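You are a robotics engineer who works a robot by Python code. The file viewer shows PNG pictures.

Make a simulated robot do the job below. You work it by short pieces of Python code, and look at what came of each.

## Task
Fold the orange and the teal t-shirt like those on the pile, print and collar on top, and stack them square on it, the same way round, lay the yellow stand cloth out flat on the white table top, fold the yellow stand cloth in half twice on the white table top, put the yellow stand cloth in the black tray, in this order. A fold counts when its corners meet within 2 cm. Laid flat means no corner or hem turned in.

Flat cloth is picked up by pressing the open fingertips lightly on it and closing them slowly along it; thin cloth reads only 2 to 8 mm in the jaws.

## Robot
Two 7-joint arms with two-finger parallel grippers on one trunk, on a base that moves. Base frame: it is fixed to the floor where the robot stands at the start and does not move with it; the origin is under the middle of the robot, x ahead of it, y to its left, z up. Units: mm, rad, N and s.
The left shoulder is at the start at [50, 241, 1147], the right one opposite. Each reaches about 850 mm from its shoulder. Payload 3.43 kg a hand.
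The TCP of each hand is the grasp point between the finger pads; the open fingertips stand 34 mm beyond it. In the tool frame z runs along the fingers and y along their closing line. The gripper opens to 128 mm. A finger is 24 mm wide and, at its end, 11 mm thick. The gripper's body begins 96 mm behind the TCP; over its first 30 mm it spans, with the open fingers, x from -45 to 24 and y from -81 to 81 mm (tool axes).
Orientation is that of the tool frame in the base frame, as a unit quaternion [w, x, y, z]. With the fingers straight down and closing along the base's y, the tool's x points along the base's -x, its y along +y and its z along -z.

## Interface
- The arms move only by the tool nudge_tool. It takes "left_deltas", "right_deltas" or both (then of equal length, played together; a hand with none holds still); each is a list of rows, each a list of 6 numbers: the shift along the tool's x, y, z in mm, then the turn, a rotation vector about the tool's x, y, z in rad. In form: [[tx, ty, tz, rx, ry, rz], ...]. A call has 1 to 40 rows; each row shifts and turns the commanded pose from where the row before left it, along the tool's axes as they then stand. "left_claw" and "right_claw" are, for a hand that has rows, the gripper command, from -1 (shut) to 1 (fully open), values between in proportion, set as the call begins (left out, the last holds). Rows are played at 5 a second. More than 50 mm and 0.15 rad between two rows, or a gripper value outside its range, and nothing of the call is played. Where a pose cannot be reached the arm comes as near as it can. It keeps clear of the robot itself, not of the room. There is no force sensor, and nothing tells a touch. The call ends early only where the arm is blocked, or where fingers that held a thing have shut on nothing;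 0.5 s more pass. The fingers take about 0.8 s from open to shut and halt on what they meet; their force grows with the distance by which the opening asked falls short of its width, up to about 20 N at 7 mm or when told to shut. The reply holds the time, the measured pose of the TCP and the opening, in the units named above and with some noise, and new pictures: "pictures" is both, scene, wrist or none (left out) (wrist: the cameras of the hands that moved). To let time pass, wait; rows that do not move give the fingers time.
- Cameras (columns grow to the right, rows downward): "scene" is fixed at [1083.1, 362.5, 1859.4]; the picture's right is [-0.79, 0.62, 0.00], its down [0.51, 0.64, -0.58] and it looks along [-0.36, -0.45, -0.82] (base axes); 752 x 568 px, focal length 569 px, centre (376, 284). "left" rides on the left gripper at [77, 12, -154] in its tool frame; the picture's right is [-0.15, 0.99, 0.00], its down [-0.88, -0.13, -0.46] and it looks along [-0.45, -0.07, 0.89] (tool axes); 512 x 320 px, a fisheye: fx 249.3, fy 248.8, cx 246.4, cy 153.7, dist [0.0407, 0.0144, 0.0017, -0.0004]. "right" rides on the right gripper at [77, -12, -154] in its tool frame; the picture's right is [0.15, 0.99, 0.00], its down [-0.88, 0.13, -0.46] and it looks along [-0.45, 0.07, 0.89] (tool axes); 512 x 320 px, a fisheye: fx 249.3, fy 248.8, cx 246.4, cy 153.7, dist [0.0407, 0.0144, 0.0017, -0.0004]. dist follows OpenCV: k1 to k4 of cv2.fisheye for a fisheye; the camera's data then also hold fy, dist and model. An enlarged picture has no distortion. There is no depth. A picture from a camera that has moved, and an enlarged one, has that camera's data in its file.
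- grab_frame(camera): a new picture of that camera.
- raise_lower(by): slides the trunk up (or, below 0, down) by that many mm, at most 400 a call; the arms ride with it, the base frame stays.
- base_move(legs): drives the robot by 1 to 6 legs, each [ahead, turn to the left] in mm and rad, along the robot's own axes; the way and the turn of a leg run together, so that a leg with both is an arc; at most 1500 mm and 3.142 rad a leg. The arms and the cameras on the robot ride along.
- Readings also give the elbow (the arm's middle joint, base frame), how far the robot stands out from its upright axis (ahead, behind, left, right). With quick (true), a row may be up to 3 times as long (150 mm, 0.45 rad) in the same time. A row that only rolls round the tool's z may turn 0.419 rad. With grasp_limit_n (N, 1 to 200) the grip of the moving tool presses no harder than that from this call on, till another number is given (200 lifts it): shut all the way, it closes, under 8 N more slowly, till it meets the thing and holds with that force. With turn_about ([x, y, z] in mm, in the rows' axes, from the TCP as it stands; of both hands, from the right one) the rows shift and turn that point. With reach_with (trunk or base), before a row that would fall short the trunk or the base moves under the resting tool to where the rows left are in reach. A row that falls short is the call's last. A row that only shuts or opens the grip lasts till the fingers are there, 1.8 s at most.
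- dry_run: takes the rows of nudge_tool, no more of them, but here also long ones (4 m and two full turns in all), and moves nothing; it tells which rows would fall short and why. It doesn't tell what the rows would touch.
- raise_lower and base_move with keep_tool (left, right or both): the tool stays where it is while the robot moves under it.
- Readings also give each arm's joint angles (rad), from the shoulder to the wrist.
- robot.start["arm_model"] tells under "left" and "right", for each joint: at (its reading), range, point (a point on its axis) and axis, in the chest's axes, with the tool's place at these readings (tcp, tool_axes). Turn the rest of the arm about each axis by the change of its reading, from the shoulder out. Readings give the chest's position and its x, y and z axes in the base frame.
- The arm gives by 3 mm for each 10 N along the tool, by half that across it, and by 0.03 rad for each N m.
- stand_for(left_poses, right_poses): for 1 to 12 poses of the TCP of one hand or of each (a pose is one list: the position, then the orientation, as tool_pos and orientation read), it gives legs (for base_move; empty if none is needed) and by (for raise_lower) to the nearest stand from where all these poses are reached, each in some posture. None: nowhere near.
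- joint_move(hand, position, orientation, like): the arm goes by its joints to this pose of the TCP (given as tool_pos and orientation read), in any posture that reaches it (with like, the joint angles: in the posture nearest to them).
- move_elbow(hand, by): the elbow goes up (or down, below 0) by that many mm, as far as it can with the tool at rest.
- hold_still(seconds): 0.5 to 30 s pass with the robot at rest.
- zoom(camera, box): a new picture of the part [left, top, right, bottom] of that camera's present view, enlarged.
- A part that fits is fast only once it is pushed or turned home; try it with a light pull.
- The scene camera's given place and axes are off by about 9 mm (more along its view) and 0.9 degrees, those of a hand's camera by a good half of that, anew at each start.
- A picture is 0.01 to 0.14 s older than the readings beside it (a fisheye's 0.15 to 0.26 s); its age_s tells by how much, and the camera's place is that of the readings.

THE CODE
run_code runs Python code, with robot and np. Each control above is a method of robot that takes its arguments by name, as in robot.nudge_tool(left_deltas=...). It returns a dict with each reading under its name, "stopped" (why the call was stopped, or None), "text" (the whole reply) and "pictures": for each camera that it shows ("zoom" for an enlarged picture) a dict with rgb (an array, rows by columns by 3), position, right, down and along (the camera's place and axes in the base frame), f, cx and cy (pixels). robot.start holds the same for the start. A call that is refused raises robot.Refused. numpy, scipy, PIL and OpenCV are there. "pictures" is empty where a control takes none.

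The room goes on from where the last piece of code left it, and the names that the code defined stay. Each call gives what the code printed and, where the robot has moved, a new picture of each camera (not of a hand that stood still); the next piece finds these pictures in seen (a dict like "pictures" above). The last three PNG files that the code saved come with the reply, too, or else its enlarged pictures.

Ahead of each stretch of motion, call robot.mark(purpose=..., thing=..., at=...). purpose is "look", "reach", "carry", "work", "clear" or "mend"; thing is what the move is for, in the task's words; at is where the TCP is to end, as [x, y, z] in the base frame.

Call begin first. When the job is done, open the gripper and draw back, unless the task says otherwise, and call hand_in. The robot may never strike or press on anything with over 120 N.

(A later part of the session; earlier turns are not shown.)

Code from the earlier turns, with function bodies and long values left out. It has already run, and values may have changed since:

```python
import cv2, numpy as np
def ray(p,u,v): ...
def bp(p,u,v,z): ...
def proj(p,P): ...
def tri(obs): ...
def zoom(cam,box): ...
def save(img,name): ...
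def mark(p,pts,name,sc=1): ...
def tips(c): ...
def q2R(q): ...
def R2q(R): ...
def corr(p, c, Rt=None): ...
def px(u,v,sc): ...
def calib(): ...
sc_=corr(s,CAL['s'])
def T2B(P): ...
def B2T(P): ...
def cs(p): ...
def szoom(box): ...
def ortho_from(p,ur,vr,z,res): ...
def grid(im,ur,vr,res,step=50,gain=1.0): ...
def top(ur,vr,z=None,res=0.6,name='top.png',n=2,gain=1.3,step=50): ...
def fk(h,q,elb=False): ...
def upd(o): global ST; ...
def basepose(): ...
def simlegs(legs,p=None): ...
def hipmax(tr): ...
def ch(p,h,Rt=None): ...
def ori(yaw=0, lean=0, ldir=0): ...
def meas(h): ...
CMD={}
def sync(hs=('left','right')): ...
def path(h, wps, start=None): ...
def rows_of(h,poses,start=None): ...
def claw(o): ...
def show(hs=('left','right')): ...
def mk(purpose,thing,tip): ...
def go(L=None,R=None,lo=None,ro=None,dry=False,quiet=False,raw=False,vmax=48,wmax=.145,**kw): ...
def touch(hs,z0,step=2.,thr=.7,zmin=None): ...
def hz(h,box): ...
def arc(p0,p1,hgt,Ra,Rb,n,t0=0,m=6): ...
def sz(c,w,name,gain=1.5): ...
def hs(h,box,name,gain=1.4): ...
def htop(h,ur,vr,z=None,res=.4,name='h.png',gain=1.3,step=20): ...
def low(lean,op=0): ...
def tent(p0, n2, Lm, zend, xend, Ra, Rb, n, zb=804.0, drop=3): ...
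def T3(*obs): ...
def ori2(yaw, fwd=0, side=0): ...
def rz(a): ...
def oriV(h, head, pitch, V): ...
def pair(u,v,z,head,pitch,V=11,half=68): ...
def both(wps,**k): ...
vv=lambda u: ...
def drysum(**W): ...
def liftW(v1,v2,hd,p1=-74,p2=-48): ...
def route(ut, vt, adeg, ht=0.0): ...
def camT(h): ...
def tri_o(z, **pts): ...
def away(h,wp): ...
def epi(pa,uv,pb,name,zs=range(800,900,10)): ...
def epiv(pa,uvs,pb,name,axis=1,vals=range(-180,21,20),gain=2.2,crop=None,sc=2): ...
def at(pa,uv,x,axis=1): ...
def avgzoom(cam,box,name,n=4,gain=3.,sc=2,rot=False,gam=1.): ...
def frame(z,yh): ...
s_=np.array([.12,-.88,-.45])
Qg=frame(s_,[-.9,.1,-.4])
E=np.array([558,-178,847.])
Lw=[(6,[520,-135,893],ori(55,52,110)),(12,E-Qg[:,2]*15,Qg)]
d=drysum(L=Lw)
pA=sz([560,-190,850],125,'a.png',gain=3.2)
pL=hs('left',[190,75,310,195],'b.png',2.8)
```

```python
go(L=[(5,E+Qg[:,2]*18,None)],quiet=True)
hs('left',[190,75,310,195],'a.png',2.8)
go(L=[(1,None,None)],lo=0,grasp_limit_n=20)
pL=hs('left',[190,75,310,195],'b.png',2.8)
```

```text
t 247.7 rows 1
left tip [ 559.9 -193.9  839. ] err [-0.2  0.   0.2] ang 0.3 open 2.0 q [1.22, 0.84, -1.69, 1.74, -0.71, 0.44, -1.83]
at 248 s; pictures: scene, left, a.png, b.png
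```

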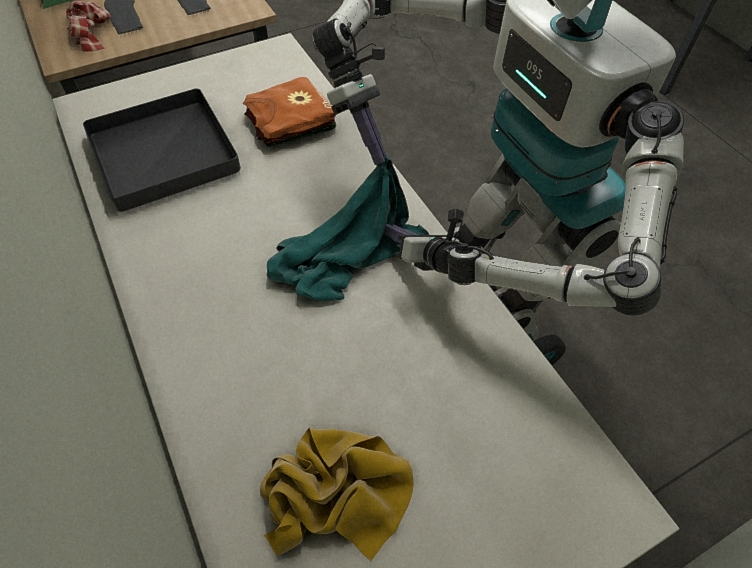

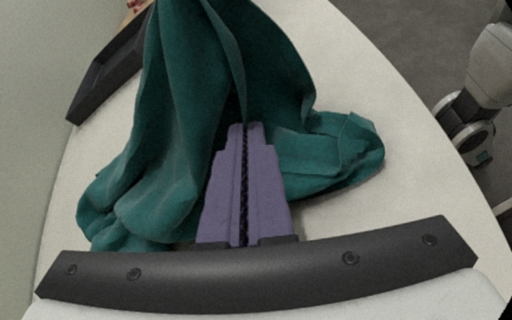

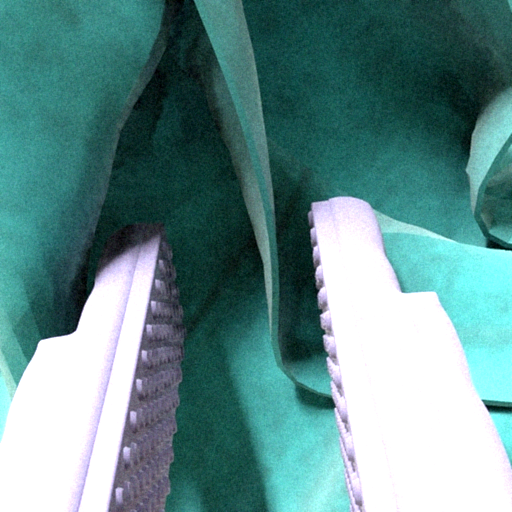

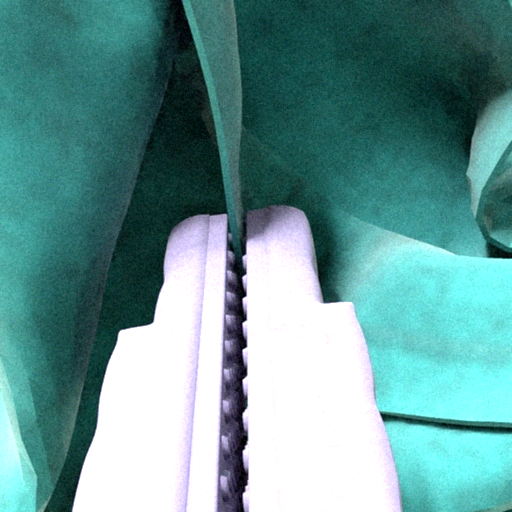

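```python
Lw=[(8,[565,-120,965],ori(100,55,105)),(17,[560,-85,1190],ori(125,48,125)),(26,[560,-90,1400],ori(140,50,135))]
Rw=[(8,[545,-295,985],ori(-65,45,-88)),(17,[550,-275,1110],ori(-80,52,-92)),(26,[550,-235,1255],ori(-90,62,-98))]
pl=path('left',Lw);pr=path('right',Rw);print([round(np.linalg.norm(a[0]-b[0])) for a,b in zip(pl,pr)])
d=drysum(L=Lw,R=Rw);print(d)
if 'every' in d:
    mk('work','teal t-shirt',Lw[-1][1]);go(L=Lw,R=Rw)
    pA=sz([560,-150,1130],330,'a.png',gain=2.6)
```

```text
[157, 155, 154, 155, 159, 165, 172, 177, 181, 186, 190, 195, 198, 201, 204, 205, 206, 207, 206, 206, 205, 205, 205, 205, 205, 205]
every row is in reach
t 253.4 rows 26
left tip [ 559.3  -91.7 1397.6] err [-0.7 -1.7 -2.4] ang 0.8 open 2.0 q [2.71, 0.64, -1.8, 1.3, -0.79, 1.37, 0.15]
right tip [ 549.9 -233.5 1258.7] err [-0.1  1.5  3.7] ang 0.7 open 3.1 q [1.8, 0.81, -1.09, 1.61, -0.85, 1.22, -0.59]
at 254 s; pictures: scene, right, left, a.png
```

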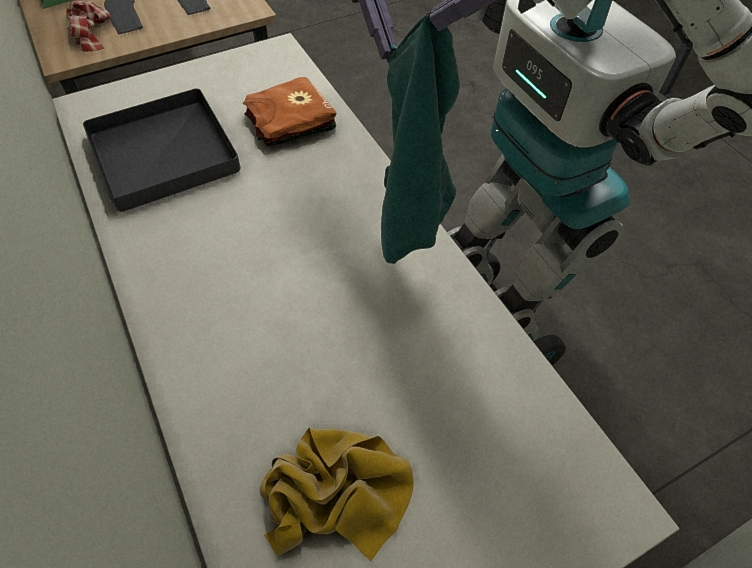

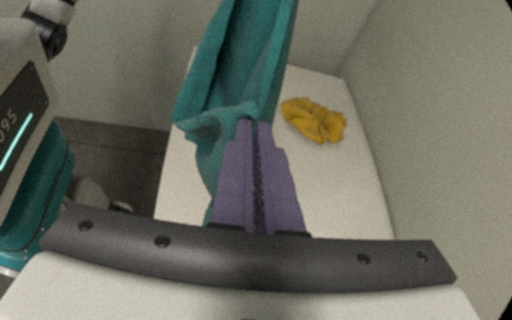

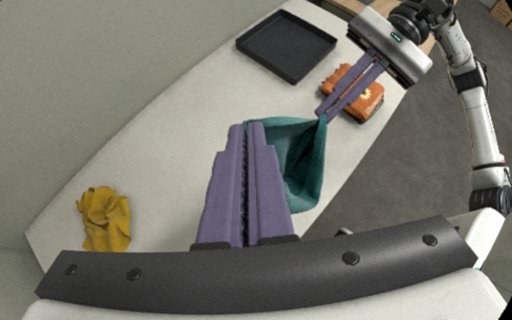

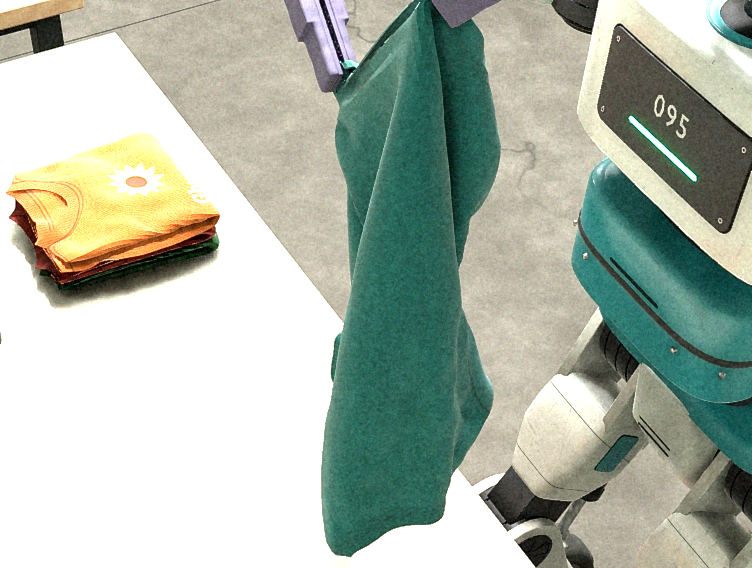

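```python
go(R=[(5,[550,-185,1238],ori(-90,72,-95))],quiet=True)
mk('reach','teal t-shirt',[550,-160,1100])
go(R=[(3,None,None),(7,[550,-235,1225],None),(15,[545,-275,1115],oriV('right',0,0,88))],ro=50,grasp_limit_n=200)
pA=sz([560,-110,1130],330,'a.png',gain=2.6);pR=hs('right',[150,0,350,200],'b.png',2.0)
```

```text
t 261.3 rows 15
right tip [ 544.5 -275.4 1115.5] err [-0.5 -0.4  0.5] ang 0.2 open 50.0 q [1.01, 1.02, -0.89, 1.74, -0.44, 1.02, -1.27]
at 262 s; pictures: scene, right, a.png, b.png
```

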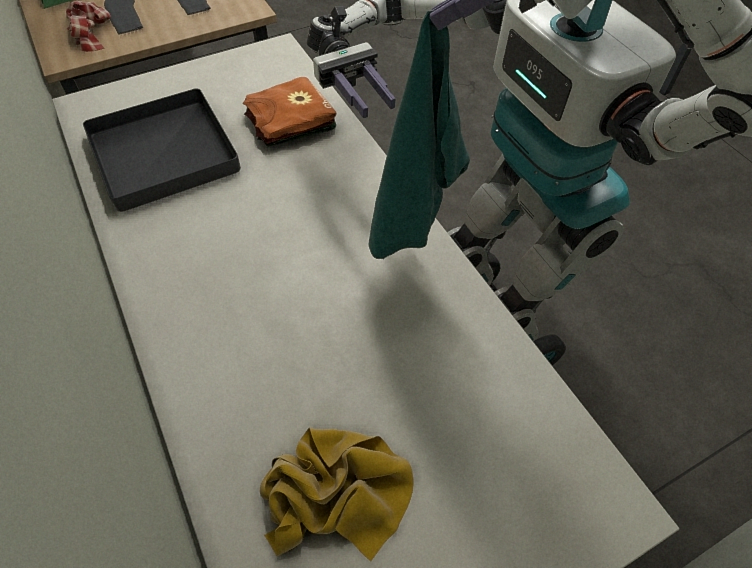

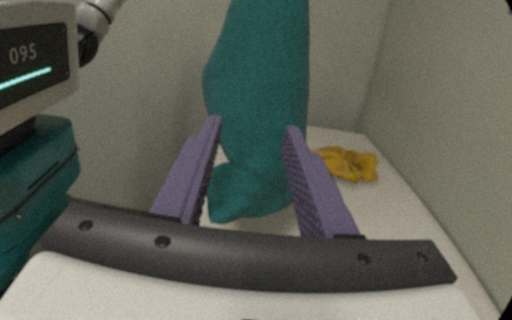

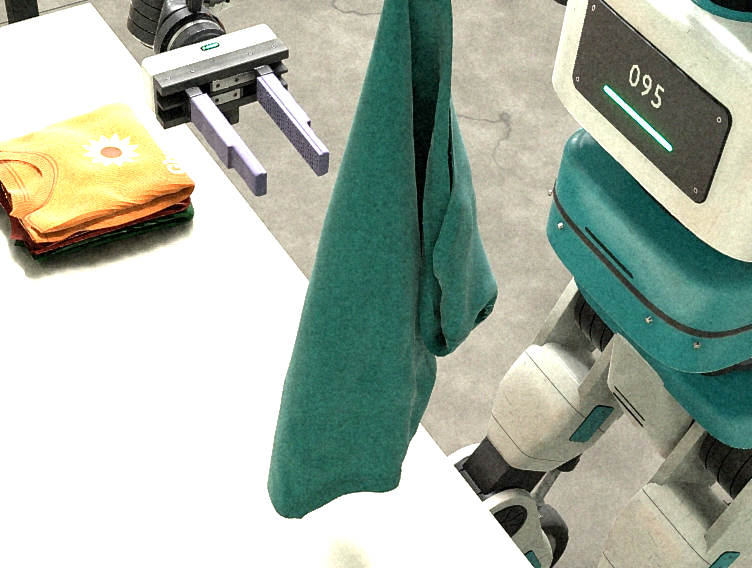

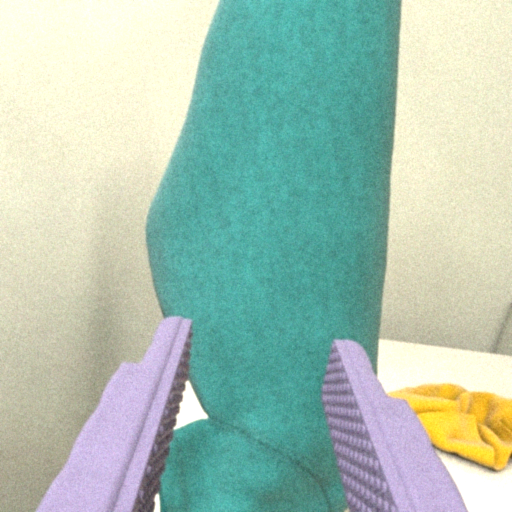

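```python
sync()
Lw=[(10,[590,-100,1400],ori(205,48,138)),(20,[610,-110,1400],ori(272,46,140))]
Rw=[(20,[470,-260,1120],oriV('right',-35,0,85))]
d=drysum(L=Lw,R=Rw);print(d)
if 'every' in d:
    go(L=Lw,R=Rw)
    pA=sz([590,-120,1130],330,'a.png',gain=2.6);pR=hs('right',[150,0,350,200],'b.png',2.0)
```

```text
right hand would fall short: row 17, 18 (row 17: joint 4 at its end ; short by 5.0 mm and 0.035 rad; the last pose is in reach with the trunk moved by -150.0 mm
at 262 s; pictures: scene
```

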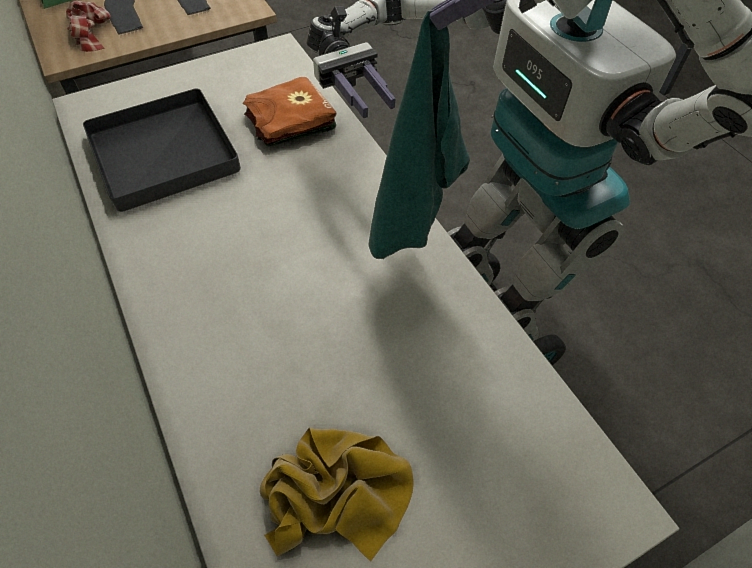

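```python
Lw=[(10,[630,-95,1400],ori(205,52,145)),(20,[690,-100,1400],ori(272,54,152))]
Rw=[(20,[545,-290,1120],oriV('right',-25,0,85))]
d=drysum(L=Lw,R=Rw);print(d)
if 'every' in d:
    go(L=Lw,R=Rw)
    pA=sz([680,-120,1130],330,'a.png',gain=2.6);pR=hs('right',[150,0,350,200],'b.png',2.0)
```

```text
every row is in reach
t 266.0 rows 20
left tip [ 689.7  -99.3 1401.1] err [-0.3  0.7  1.1] ang 0.4 open 2.0 q [2.68, 0.38, -2.08, 1.05, -0.83, 1.13, 2.25]
right tip [ 545.3 -289.6 1120.3] err [0.3 0.4 0.3] ang 0.2 open 50.0 q [1.0, 1.35, -0.94, 2.2, -0.62, 0.4, -1.0]
at 266 s; pictures: scene, right, left, a.png, b.png
```

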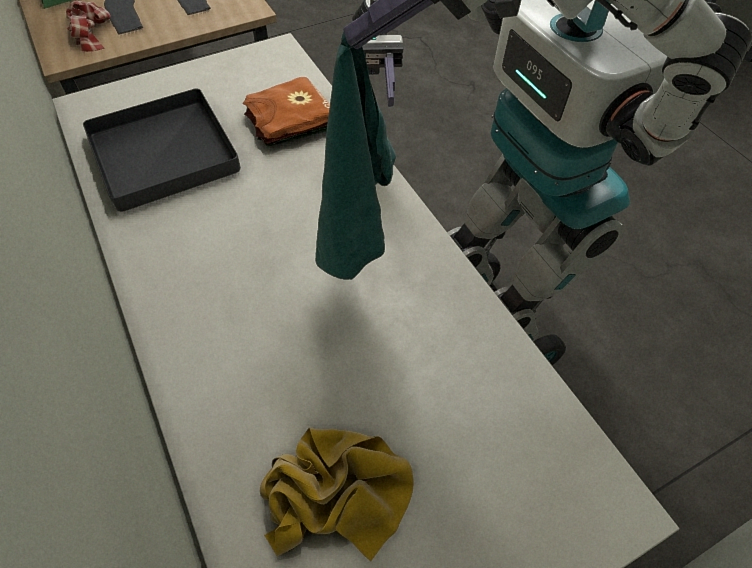

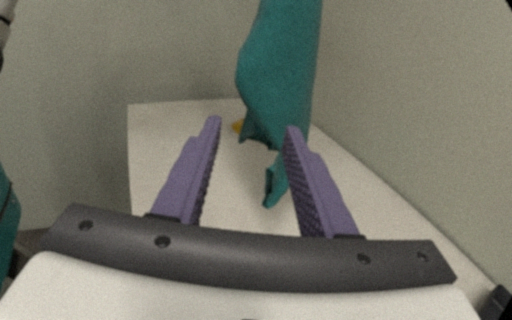

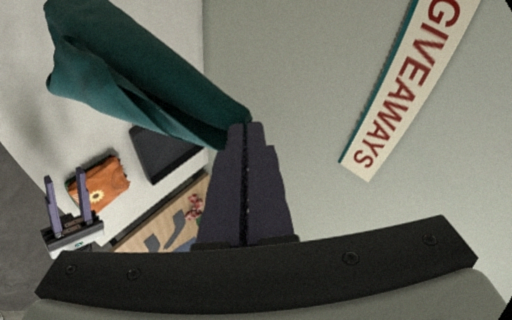

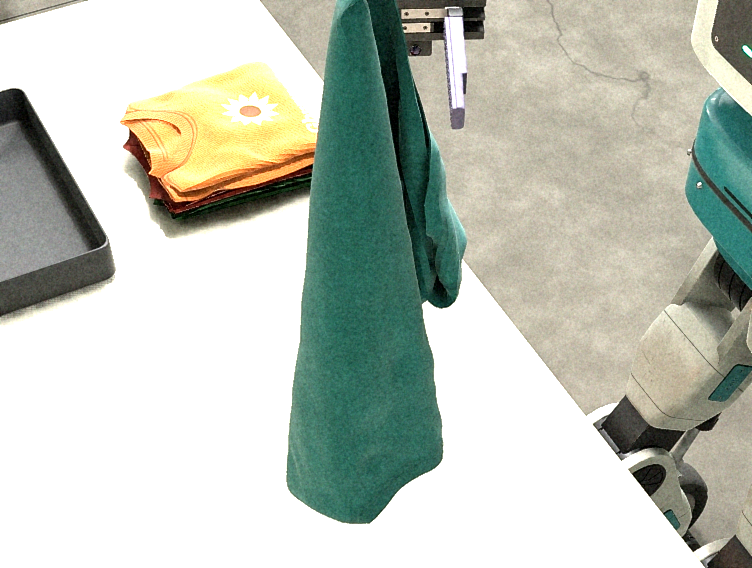

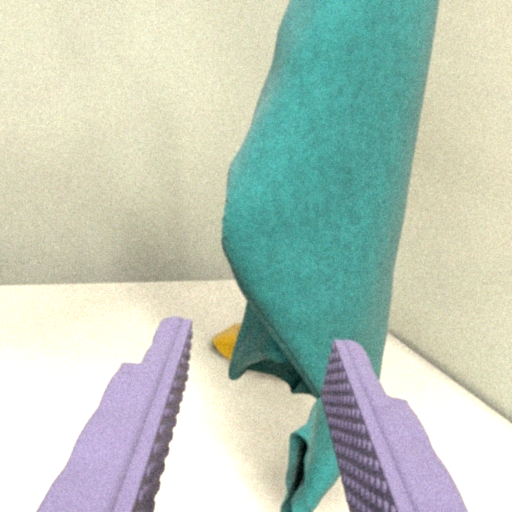

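```python
upd(robot.hold_still(seconds=2))
pA=sz([660,-120,1130],200,'a.png',gain=2.8);pR=hs('right',[150,0,350,200],'b.png',2.0);pL=hs('left',[20,0,260,170],'c.png',3.0)
```

```text
at 270 s; pictures: scene, a.png, b.png, c.png
```

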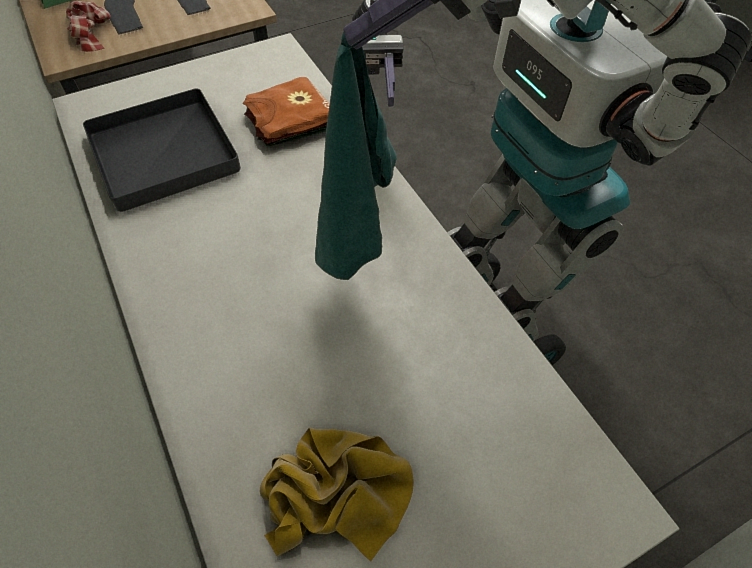

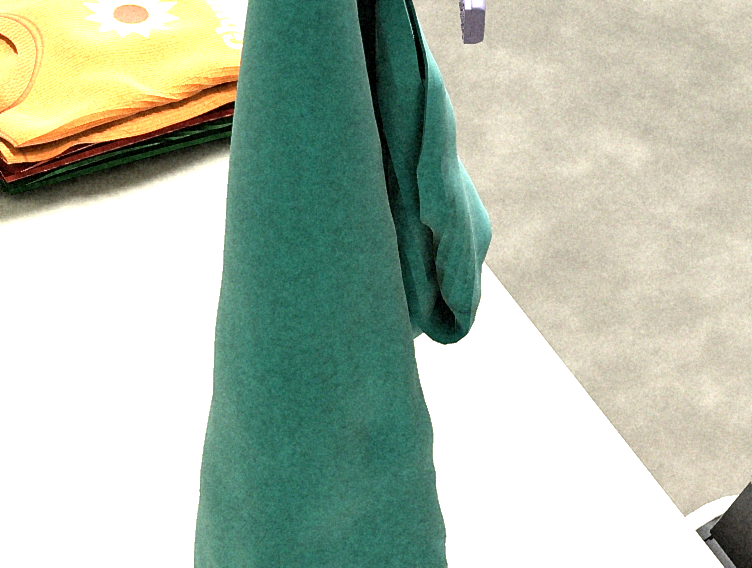

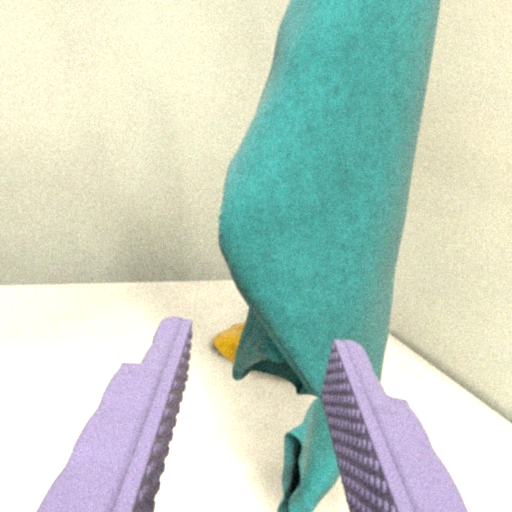

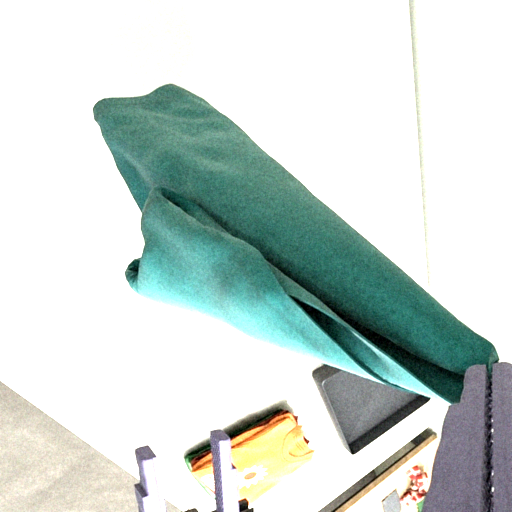

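```python
print('corner',T3((pA,445,343),(pL,158,190)))
print('lobe',T3((pA,491,232),(pL,128,272),(pR,220,235)))
print('hem',T3((pA,420,210),(pL,268,262)),T3((pA,425,85),(pL,290,295)))
print('bottom',T3((pR,235,378),(pL,97,108)))
pA2=avgzoom('scene',[330,110,455,205],'a.png',gain=3.5)
pL2=avgzoom('left',[30,40,130,120],'b.png',gain=3.5)
```

```text
corner (array([ 644.3,  -72.1, 1124.7]), [np.float64(3.5), np.float64(3.5)])
lobe (array([ 594.4, -123.7, 1121.3]), [np.float64(8.4), np.float64(7.1), np.float64(3.9)])
hem (array([ 661. ,  -88.4, 1209.8]), [np.float64(8.5), np.float64(8.5)]) (array([ 652.3,  -90.9, 1265.2]), [np.float64(1.2), np.float64(1.2)])
bottom (array([658.5, -51.5, 961.6]), [np.float64(2.1), np.float64(2.1)])
at 270 s; pictures: a.png, b.png
```

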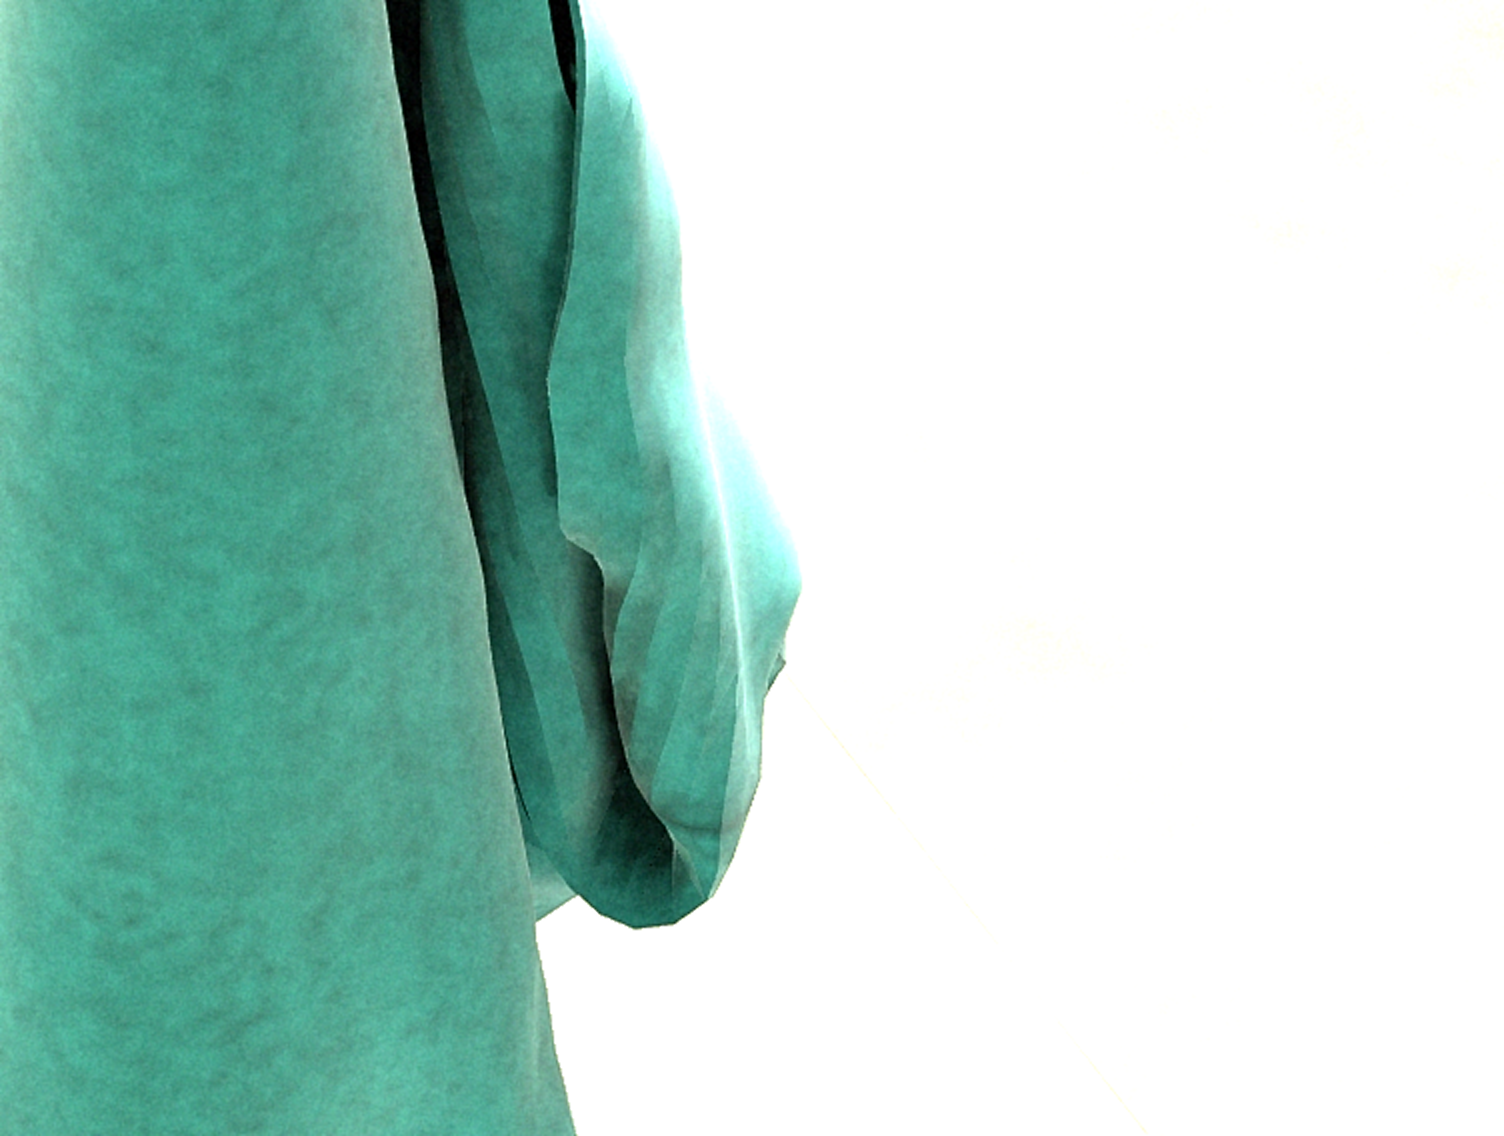

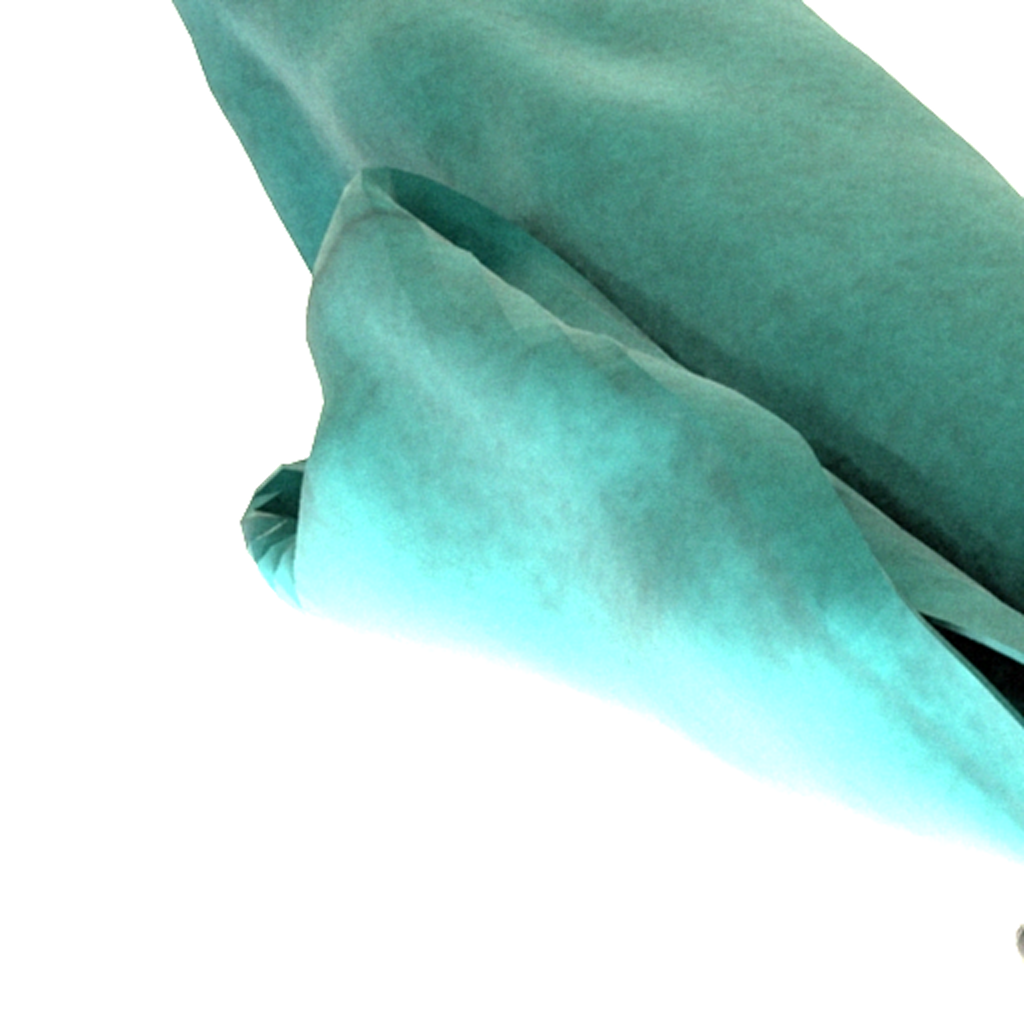

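```python
show()
import inspect
```

```text
left tip [ 689.7  -99.7 1400.6] err [-0.3  0.3  0.6] ang 0.3 open 2.0 q [2.68, 0.38, -2.08, 1.05, -0.83, 1.13, 2.25]
right tip [ 545.3 -289.7 1120.3] err [0.3 0.3 0.3] ang 0.1 open 50.0 q [1.0, 1.34, -0.93, 2.2, -0.62, 0.41, -1.0]
at 270 s; pictures: none, as the robot has not moved
```

```python
p1=sz([670,-110,1150],330,'a.png',2.2)
p2=hs('right',[0,0,512,320],'b.png',2.4)
p3=hs('left',[0,0,512,320],'c.png',2.4)
print(p1['rgb'].shape,p2['rgb'].shape)
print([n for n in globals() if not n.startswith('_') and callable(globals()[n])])
```

```text
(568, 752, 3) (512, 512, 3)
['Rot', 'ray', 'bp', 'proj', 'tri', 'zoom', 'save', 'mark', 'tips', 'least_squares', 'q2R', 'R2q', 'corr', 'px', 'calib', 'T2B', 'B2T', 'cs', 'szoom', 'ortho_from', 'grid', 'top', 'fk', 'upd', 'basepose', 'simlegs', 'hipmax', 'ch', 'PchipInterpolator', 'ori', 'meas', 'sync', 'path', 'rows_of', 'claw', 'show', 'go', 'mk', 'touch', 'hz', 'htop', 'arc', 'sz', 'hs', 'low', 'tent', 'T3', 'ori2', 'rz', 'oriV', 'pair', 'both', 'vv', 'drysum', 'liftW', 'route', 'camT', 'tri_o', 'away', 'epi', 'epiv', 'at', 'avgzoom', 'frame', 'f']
at 270 s; pictures: a.png, b.png, c.png
```

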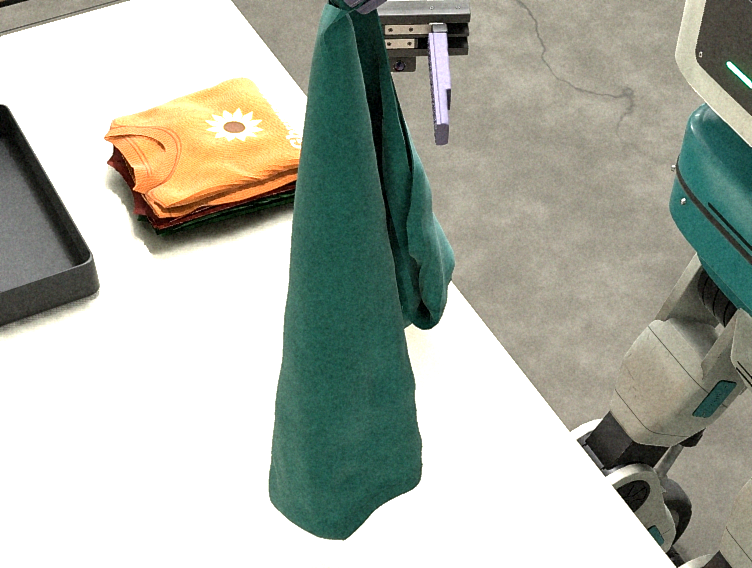

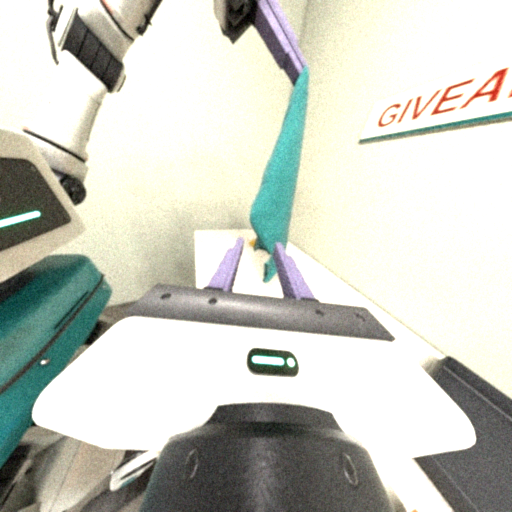

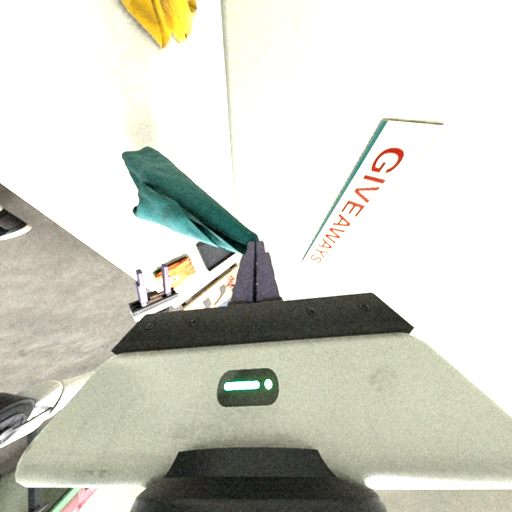

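```python
qs=proj(sc_,T2B([644,-72,1160]));print(qs)
pl=ch(robot.grab_frame(camera='left')['pictures']['left'],'left');pr=ch(robot.grab_frame(camera='right')['pictures']['right'],'right')
print(proj(pl,T2B([644,-72,1160])),proj(pr,T2B([644,-72,1160])))
```

```text
[385.9 172.4]
[73.2 41.9] [254.9  45.9]
at 270 s; pictures: none, as the robot has not moved
```

```python
A=avgzoom('scene',[335,95,455,235],'a.png',gain=3.2)
B=avgzoom('left',[20,0,170,90],'b.png',gain=3.0)
C=avgzoom('right',[200,0,320,130],'c.png',gain=2.4)
```

```text
at 270 s; pictures: a.png, b.png, c.png
```

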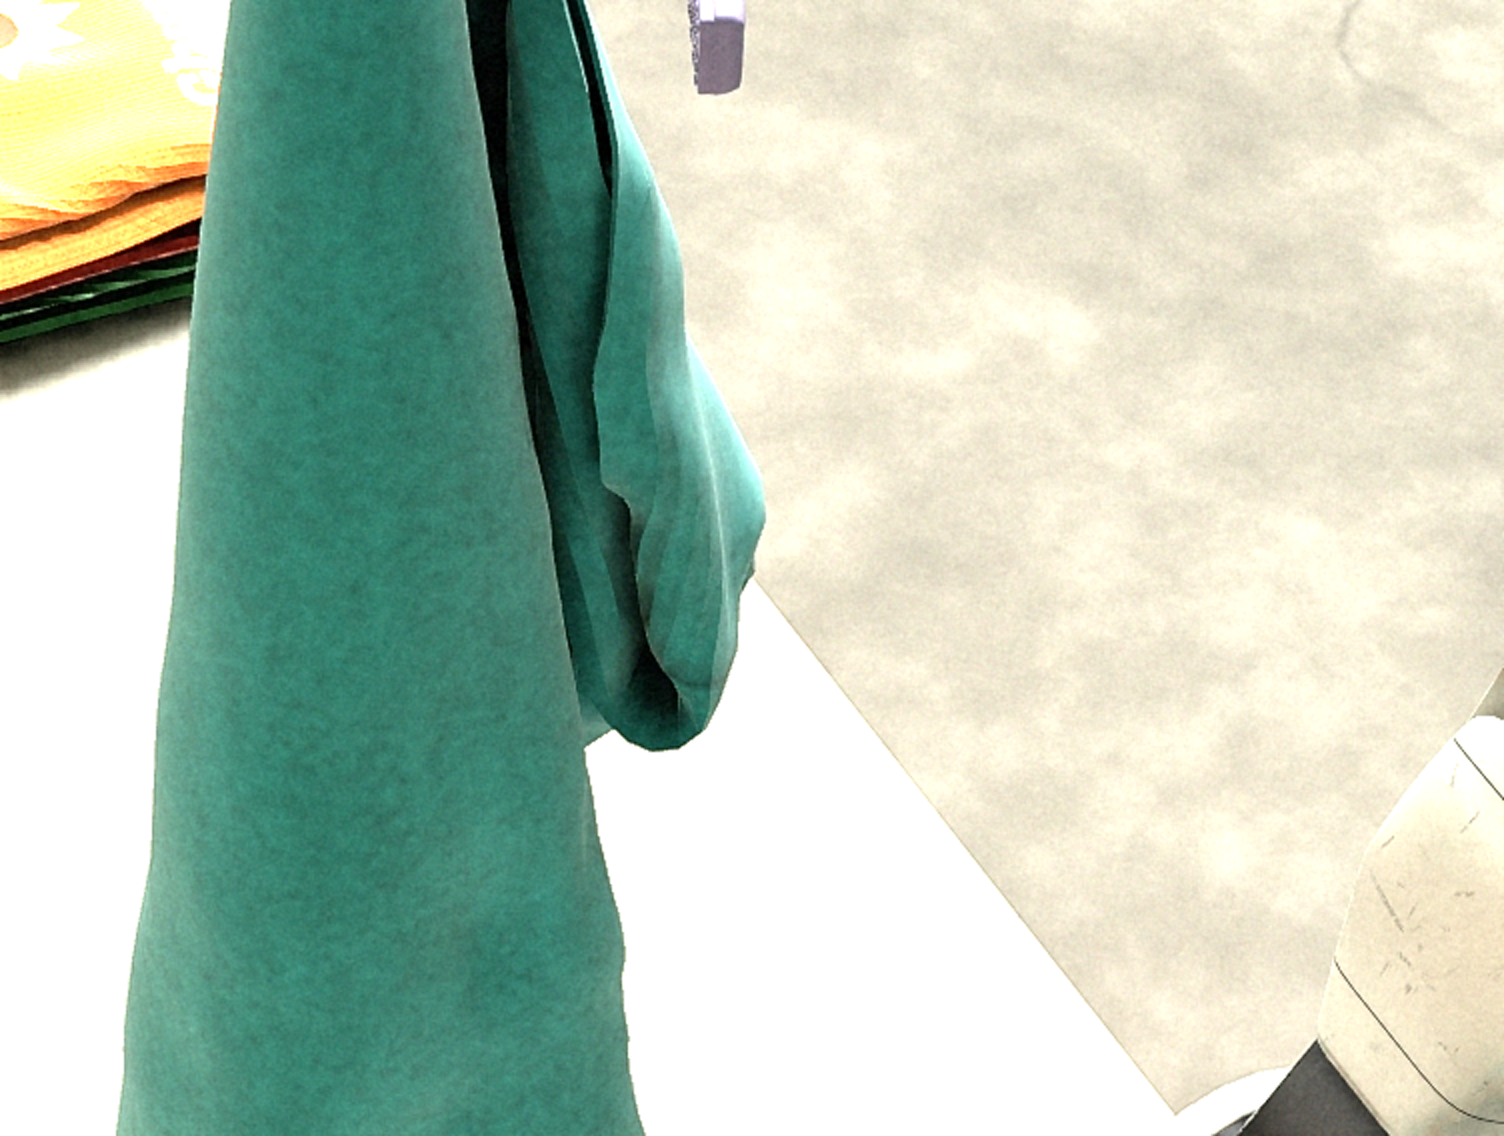

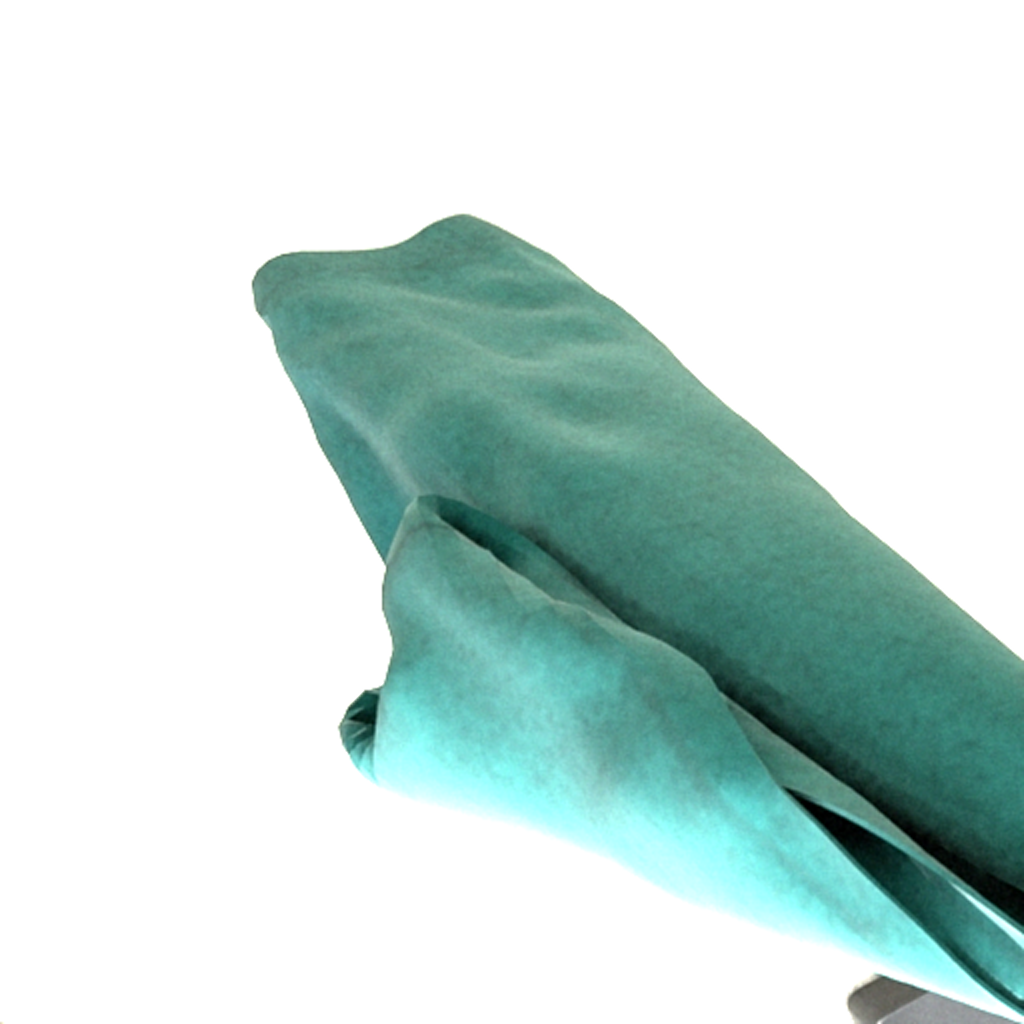

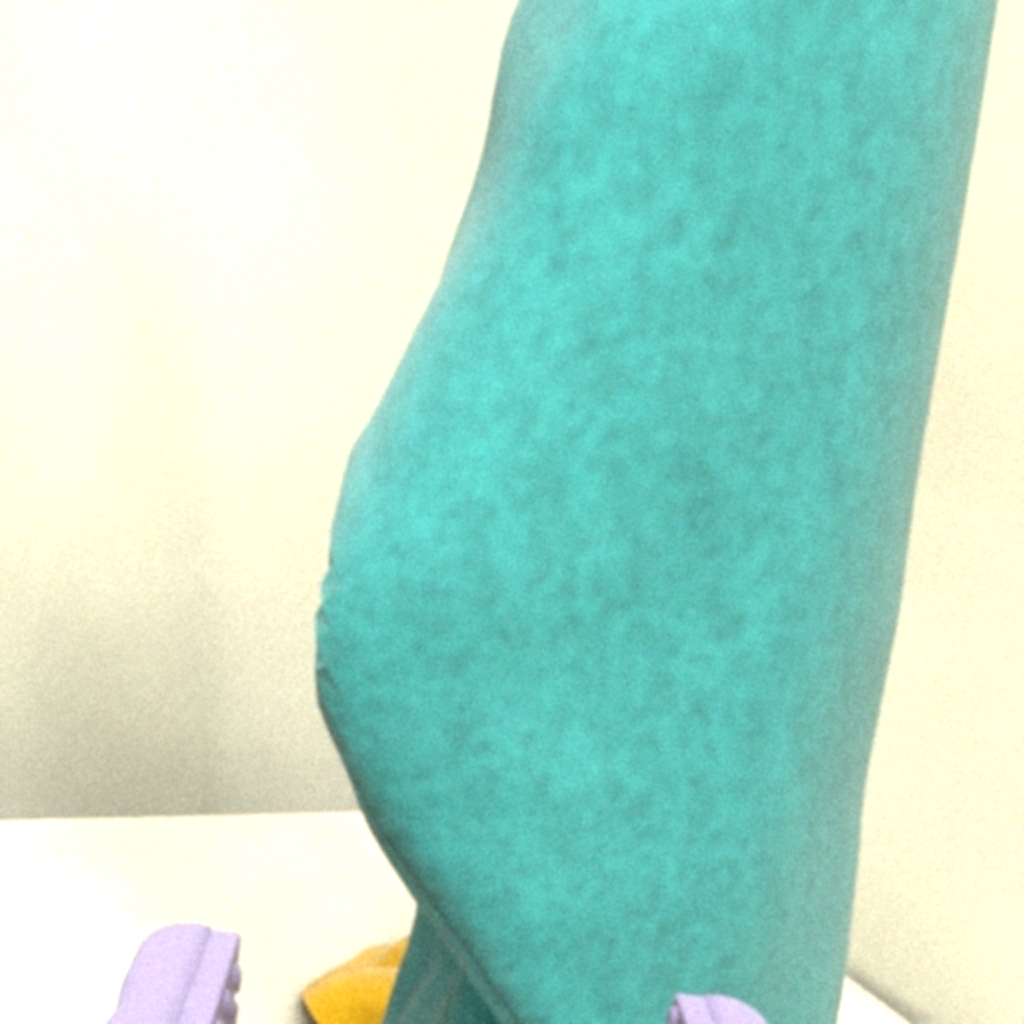

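```python
print(basepose())
RL0=CMD['left'][1]
def Lrot(D,lean=54): return ori(272+D,lean,152+D)
def Rlev(beta,down):
    z=-np.array([np.cos(np.radians(beta))*np.cos(np.radians(down)),np.sin(np.radians(beta))*np.cos(np.radians(down)),np.sin(np.radians(down))])
    y=np.array([np.cos(np.radians(beta+90)),np.sin(np.radians(beta+90)),0])
    return frame(z,y)
print(np.round(Rlev(180,10),2));print(np.round(CMD['right'][1],2))
for D in (60,80,100):
  for P in ([640,-100,1380],[640,20,1380],[580,60,1380]):
    for lean in (54,40):
        print(D,P,lean,drysum(L=[(16,P,Lrot(D,lean))])[:170])
```

```text
(np.float64(87.97162704758884), np.float64(-191.8042565601711), np.float64(-0.014836852887602364))
[[ 0.2 -0.   1. ]
 [-0.  -1.  -0. ]
 [ 1.  -0.  -0.2]]
[[ 0.   0.9  0.4]
 [ 0.1 -0.4  0.9]
 [ 1.   0.  -0.1]]
60 [640, -100, 1380] 54 left hand would fall short: row 12, 13, 15, 16 (row 12: joint 1, 7 at its end ; short by 5.0 mm and 0.052 rad
60 [640, -100, 1380] 40 every row is in reach
60 [640, 20, 1380] 54 left hand would fall short: row 12, 13, 14 (row 12: joint 1, 7 at its end ; short by 7.0 mm and 0.052 rad
60 [640, 20, 1380] 40 every row is in reach
60 [580, 60, 1380] 54 left hand would fall short: row 11, 12, 13, 14, 15, 16 (row 11: joint 1, 7 at its end ; short by 16.0 mm and 0.07 rad
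60 [580, 60, 1380] 40 left hand would fall short: row 14, 15 (row 14: joint 1, 7 at its end ; short by 5.0 mm and 0.035 rad
80 [640, -100, 1380] 54 left hand would fall short: row 10, 11, 12, 13, 14, 15, 16 (row 10: joint 1, 3, 7 at its end ; short by 5.0 mm and 0.07 rad
80 [640, -100, 1380] 40 left hand would fall short: row 13, 14, 15, 16 (row 13: the arm would meet the robot's body; short by 1.0 mm and 0.052 rad
80 [640, 20, 1380] 54 left hand would fall short: row 10, 11, 12, 13, 14, 15, 16 (row 10: joint 1, 7 at its end ; short by 8.0 mm and 0.07 rad
80 [640, 20, 1380] 40 left hand would fall short: row 13, 14 (row 13: joint 3, 7 at its end ; short by 7.0 mm and 0.087 rad; the last pose is in reach with the trunk moved by 50.0 mm
80 [580, 60, 1380] 54 left hand would fall short: row 8, 9, 10, 11, 12, 13, 14, 15 (row 8: joint 1, 7 at its end ; short by 4.0 mm and 0.017 rad
80 [580, 60, 1380] 40 left hand would fall short: row 11, 12, 13, 15, 16 (row 11: joint 1, 7 at its end ; short by 15.0 mm and 0.087 rad
100 [640, -100, 1380] 54 left hand would fall short: row 8, 9, 10, 11, 12, 13, 14, 15, 16 (row 8: joint 3, 7 at its end ; short by 3.0 mm and 0.052 rad
100 [640, -100, 1380] 40 left hand would fall short: row 10, 11, 12, 13, 14, 15, 16 (row 10: joint 3, 7 at its end ; short by 5.0 mm and 0.105 rad
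100 [640, 20, 1380] 54 left hand would fall short: row 9, 10, 11, 12, 13, 14, 15, 16 (row 9: joint 1, 3, 7 at its end ; short by 8.0 mm and 0.105 rad; the last pose is in reach with the trunk m
100 [640, 20, 1380] 40 left hand would fall short: row 10, 11, 12, 13, 15, 16 (row 10: joint 3, 7 at its end ; short by 10.0 mm and 0.105 rad
100 [580, 60, 1380] 54 left hand would fall short: row 7, 8, 9, 10, 11, 12, 13, 14, 15, 16 (row 7: joint 1, 7 at its end ; short by 5.0 mm and 0.035 rad
100 [580, 60, 1380] 40 left hand would fall short: row 9, 10, 11, 12, 13, 14, 15, 16 (row 9: joint 1, 3, 7 at its end ; short by 9.0 mm and 0.052 rad; the last pose is in reach with the trunk m
at 270 s; pictures: scene
```

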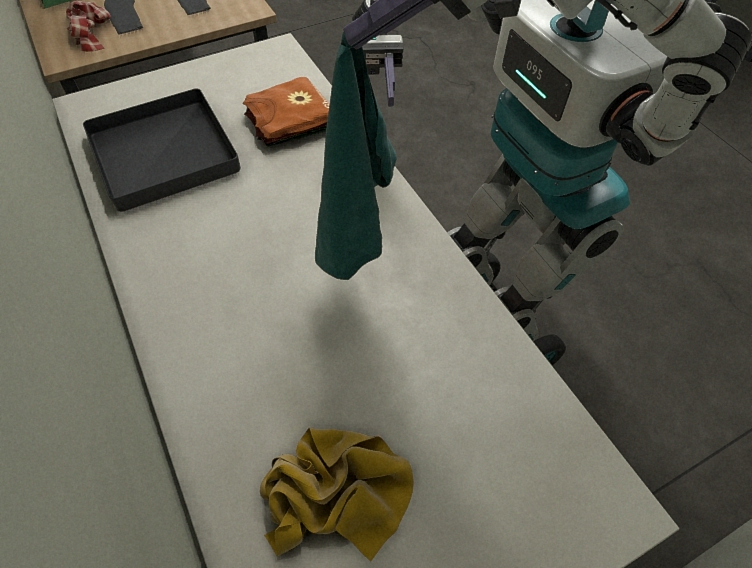

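```python
print([ (j['range']) for j in robot.start['arm_model']['left']['joints']] if 'joints' in robot.start['arm_model']['left'] else robot.start['arm_model']['left'].keys())
for D,back in ((90,45),(110,60),(130,90)):
  for P in ([640,20,1370],[600,80,1370],[560,140,1370]):
    for lean in (45,32):
        print(D,back,P,lean,drysum(L=[(20,P,ori(272+D-back,lean,152+D))])[:150])
```

```text
dict_keys(['at', 'range', 'point', 'axis', 'slides', 'tcp', 'tool_axes'])
90 45 [640, 20, 1370] 45 every row is in reach
90 45 [640, 20, 1370] 32 left hand would fall short: row 16, 17, 18, 19, 20 (row 16: the arm is stretched; short by 4.0 mm and 0.052 rad; the last pose is in reach with the tr
90 45 [600, 80, 1370] 45 every row is in reach
90 45 [600, 80, 1370] 32 every row is in reach
90 45 [560, 140, 1370] 45 every row is in reach
90 45 [560, 140, 1370] 32 every row is in reach
110 60 [640, 20, 1370] 45 left hand would fall short: row 13, 14, 16, 17, 18, 19, 20 (row 13: the arm is stretched; short by 6.0 mm and 0.07 rad
110 60 [640, 20, 1370] 32 left hand would fall short: row 11, 12, 13, 14, 15, 16, 17, 18, 19, 20 (row 11: the arm is stretched; short by 7.0 mm and 0.052 rad
110 60 [600, 80, 1370] 45 left hand would fall short: row 19, 20 (row 19: joint 3, 6 at its end ; short by 2.0 mm and 0.052 rad
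110 60 [600, 80, 1370] 32 left hand would fall short: row 16, 17, 18, 19, 20 (row 16: joint 3, 6 at its end ; short by 6.0 mm and 0.052 rad; the last pose is in reach with the 
110 60 [560, 140, 1370] 45 every row is in reach
110 60 [560, 140, 1370] 32 left hand would fall short: row 18, 19, 20 (row 18: joint 3, 6 at its end ; short by 3.0 mm and 0.035 rad
130 90 [640, 20, 1370] 45 left hand would fall short: row 7, 8, 9, 10, 11, 12, 13, 14, 15, 16, 17, 18, 19, 20 (row 7: the arm is stretched; short by 5.0 mm and 0.07 rad
130 90 [640, 20, 1370] 32 left hand would fall short: row 7, 8, 9, 10, 11, 12, 13, 14, 15, 16, 17, 18, 19, 20 (row 7: the arm is stretched; short by 4.0 mm and 0.052 rad
130 90 [600, 80, 1370] 45 left hand would fall short: row 8, 9, 10, 11, 12, 13, 14, 15, 16, 17, 18, 19, 20 (row 8: the arm is stretched; short by 5.0 mm and 0.035 rad
130 90 [600, 80, 1370] 32 left hand would fall short: row 9, 10, 11, 12, 13, 14, 15, 16, 17, 18, 19, 20 (row 9: the arm is stretched; short by 12.0 mm and 0.07 rad
130 90 [560, 140, 1370] 45 left hand would fall short: row 13, 14, 15, 16, 17, 18, 19, 20 (row 13: joint 3, 6 at its end ; short by 8.0 mm and 0.035 rad
130 90 [560, 140, 1370] 32 left hand would fall short: row 13, 14, 15, 16, 17, 18, 19, 20 (row 13: joint 3, 6 at its end ; short by 16.0 mm and 0.07 rad
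at 270 s; pictures: scene
```

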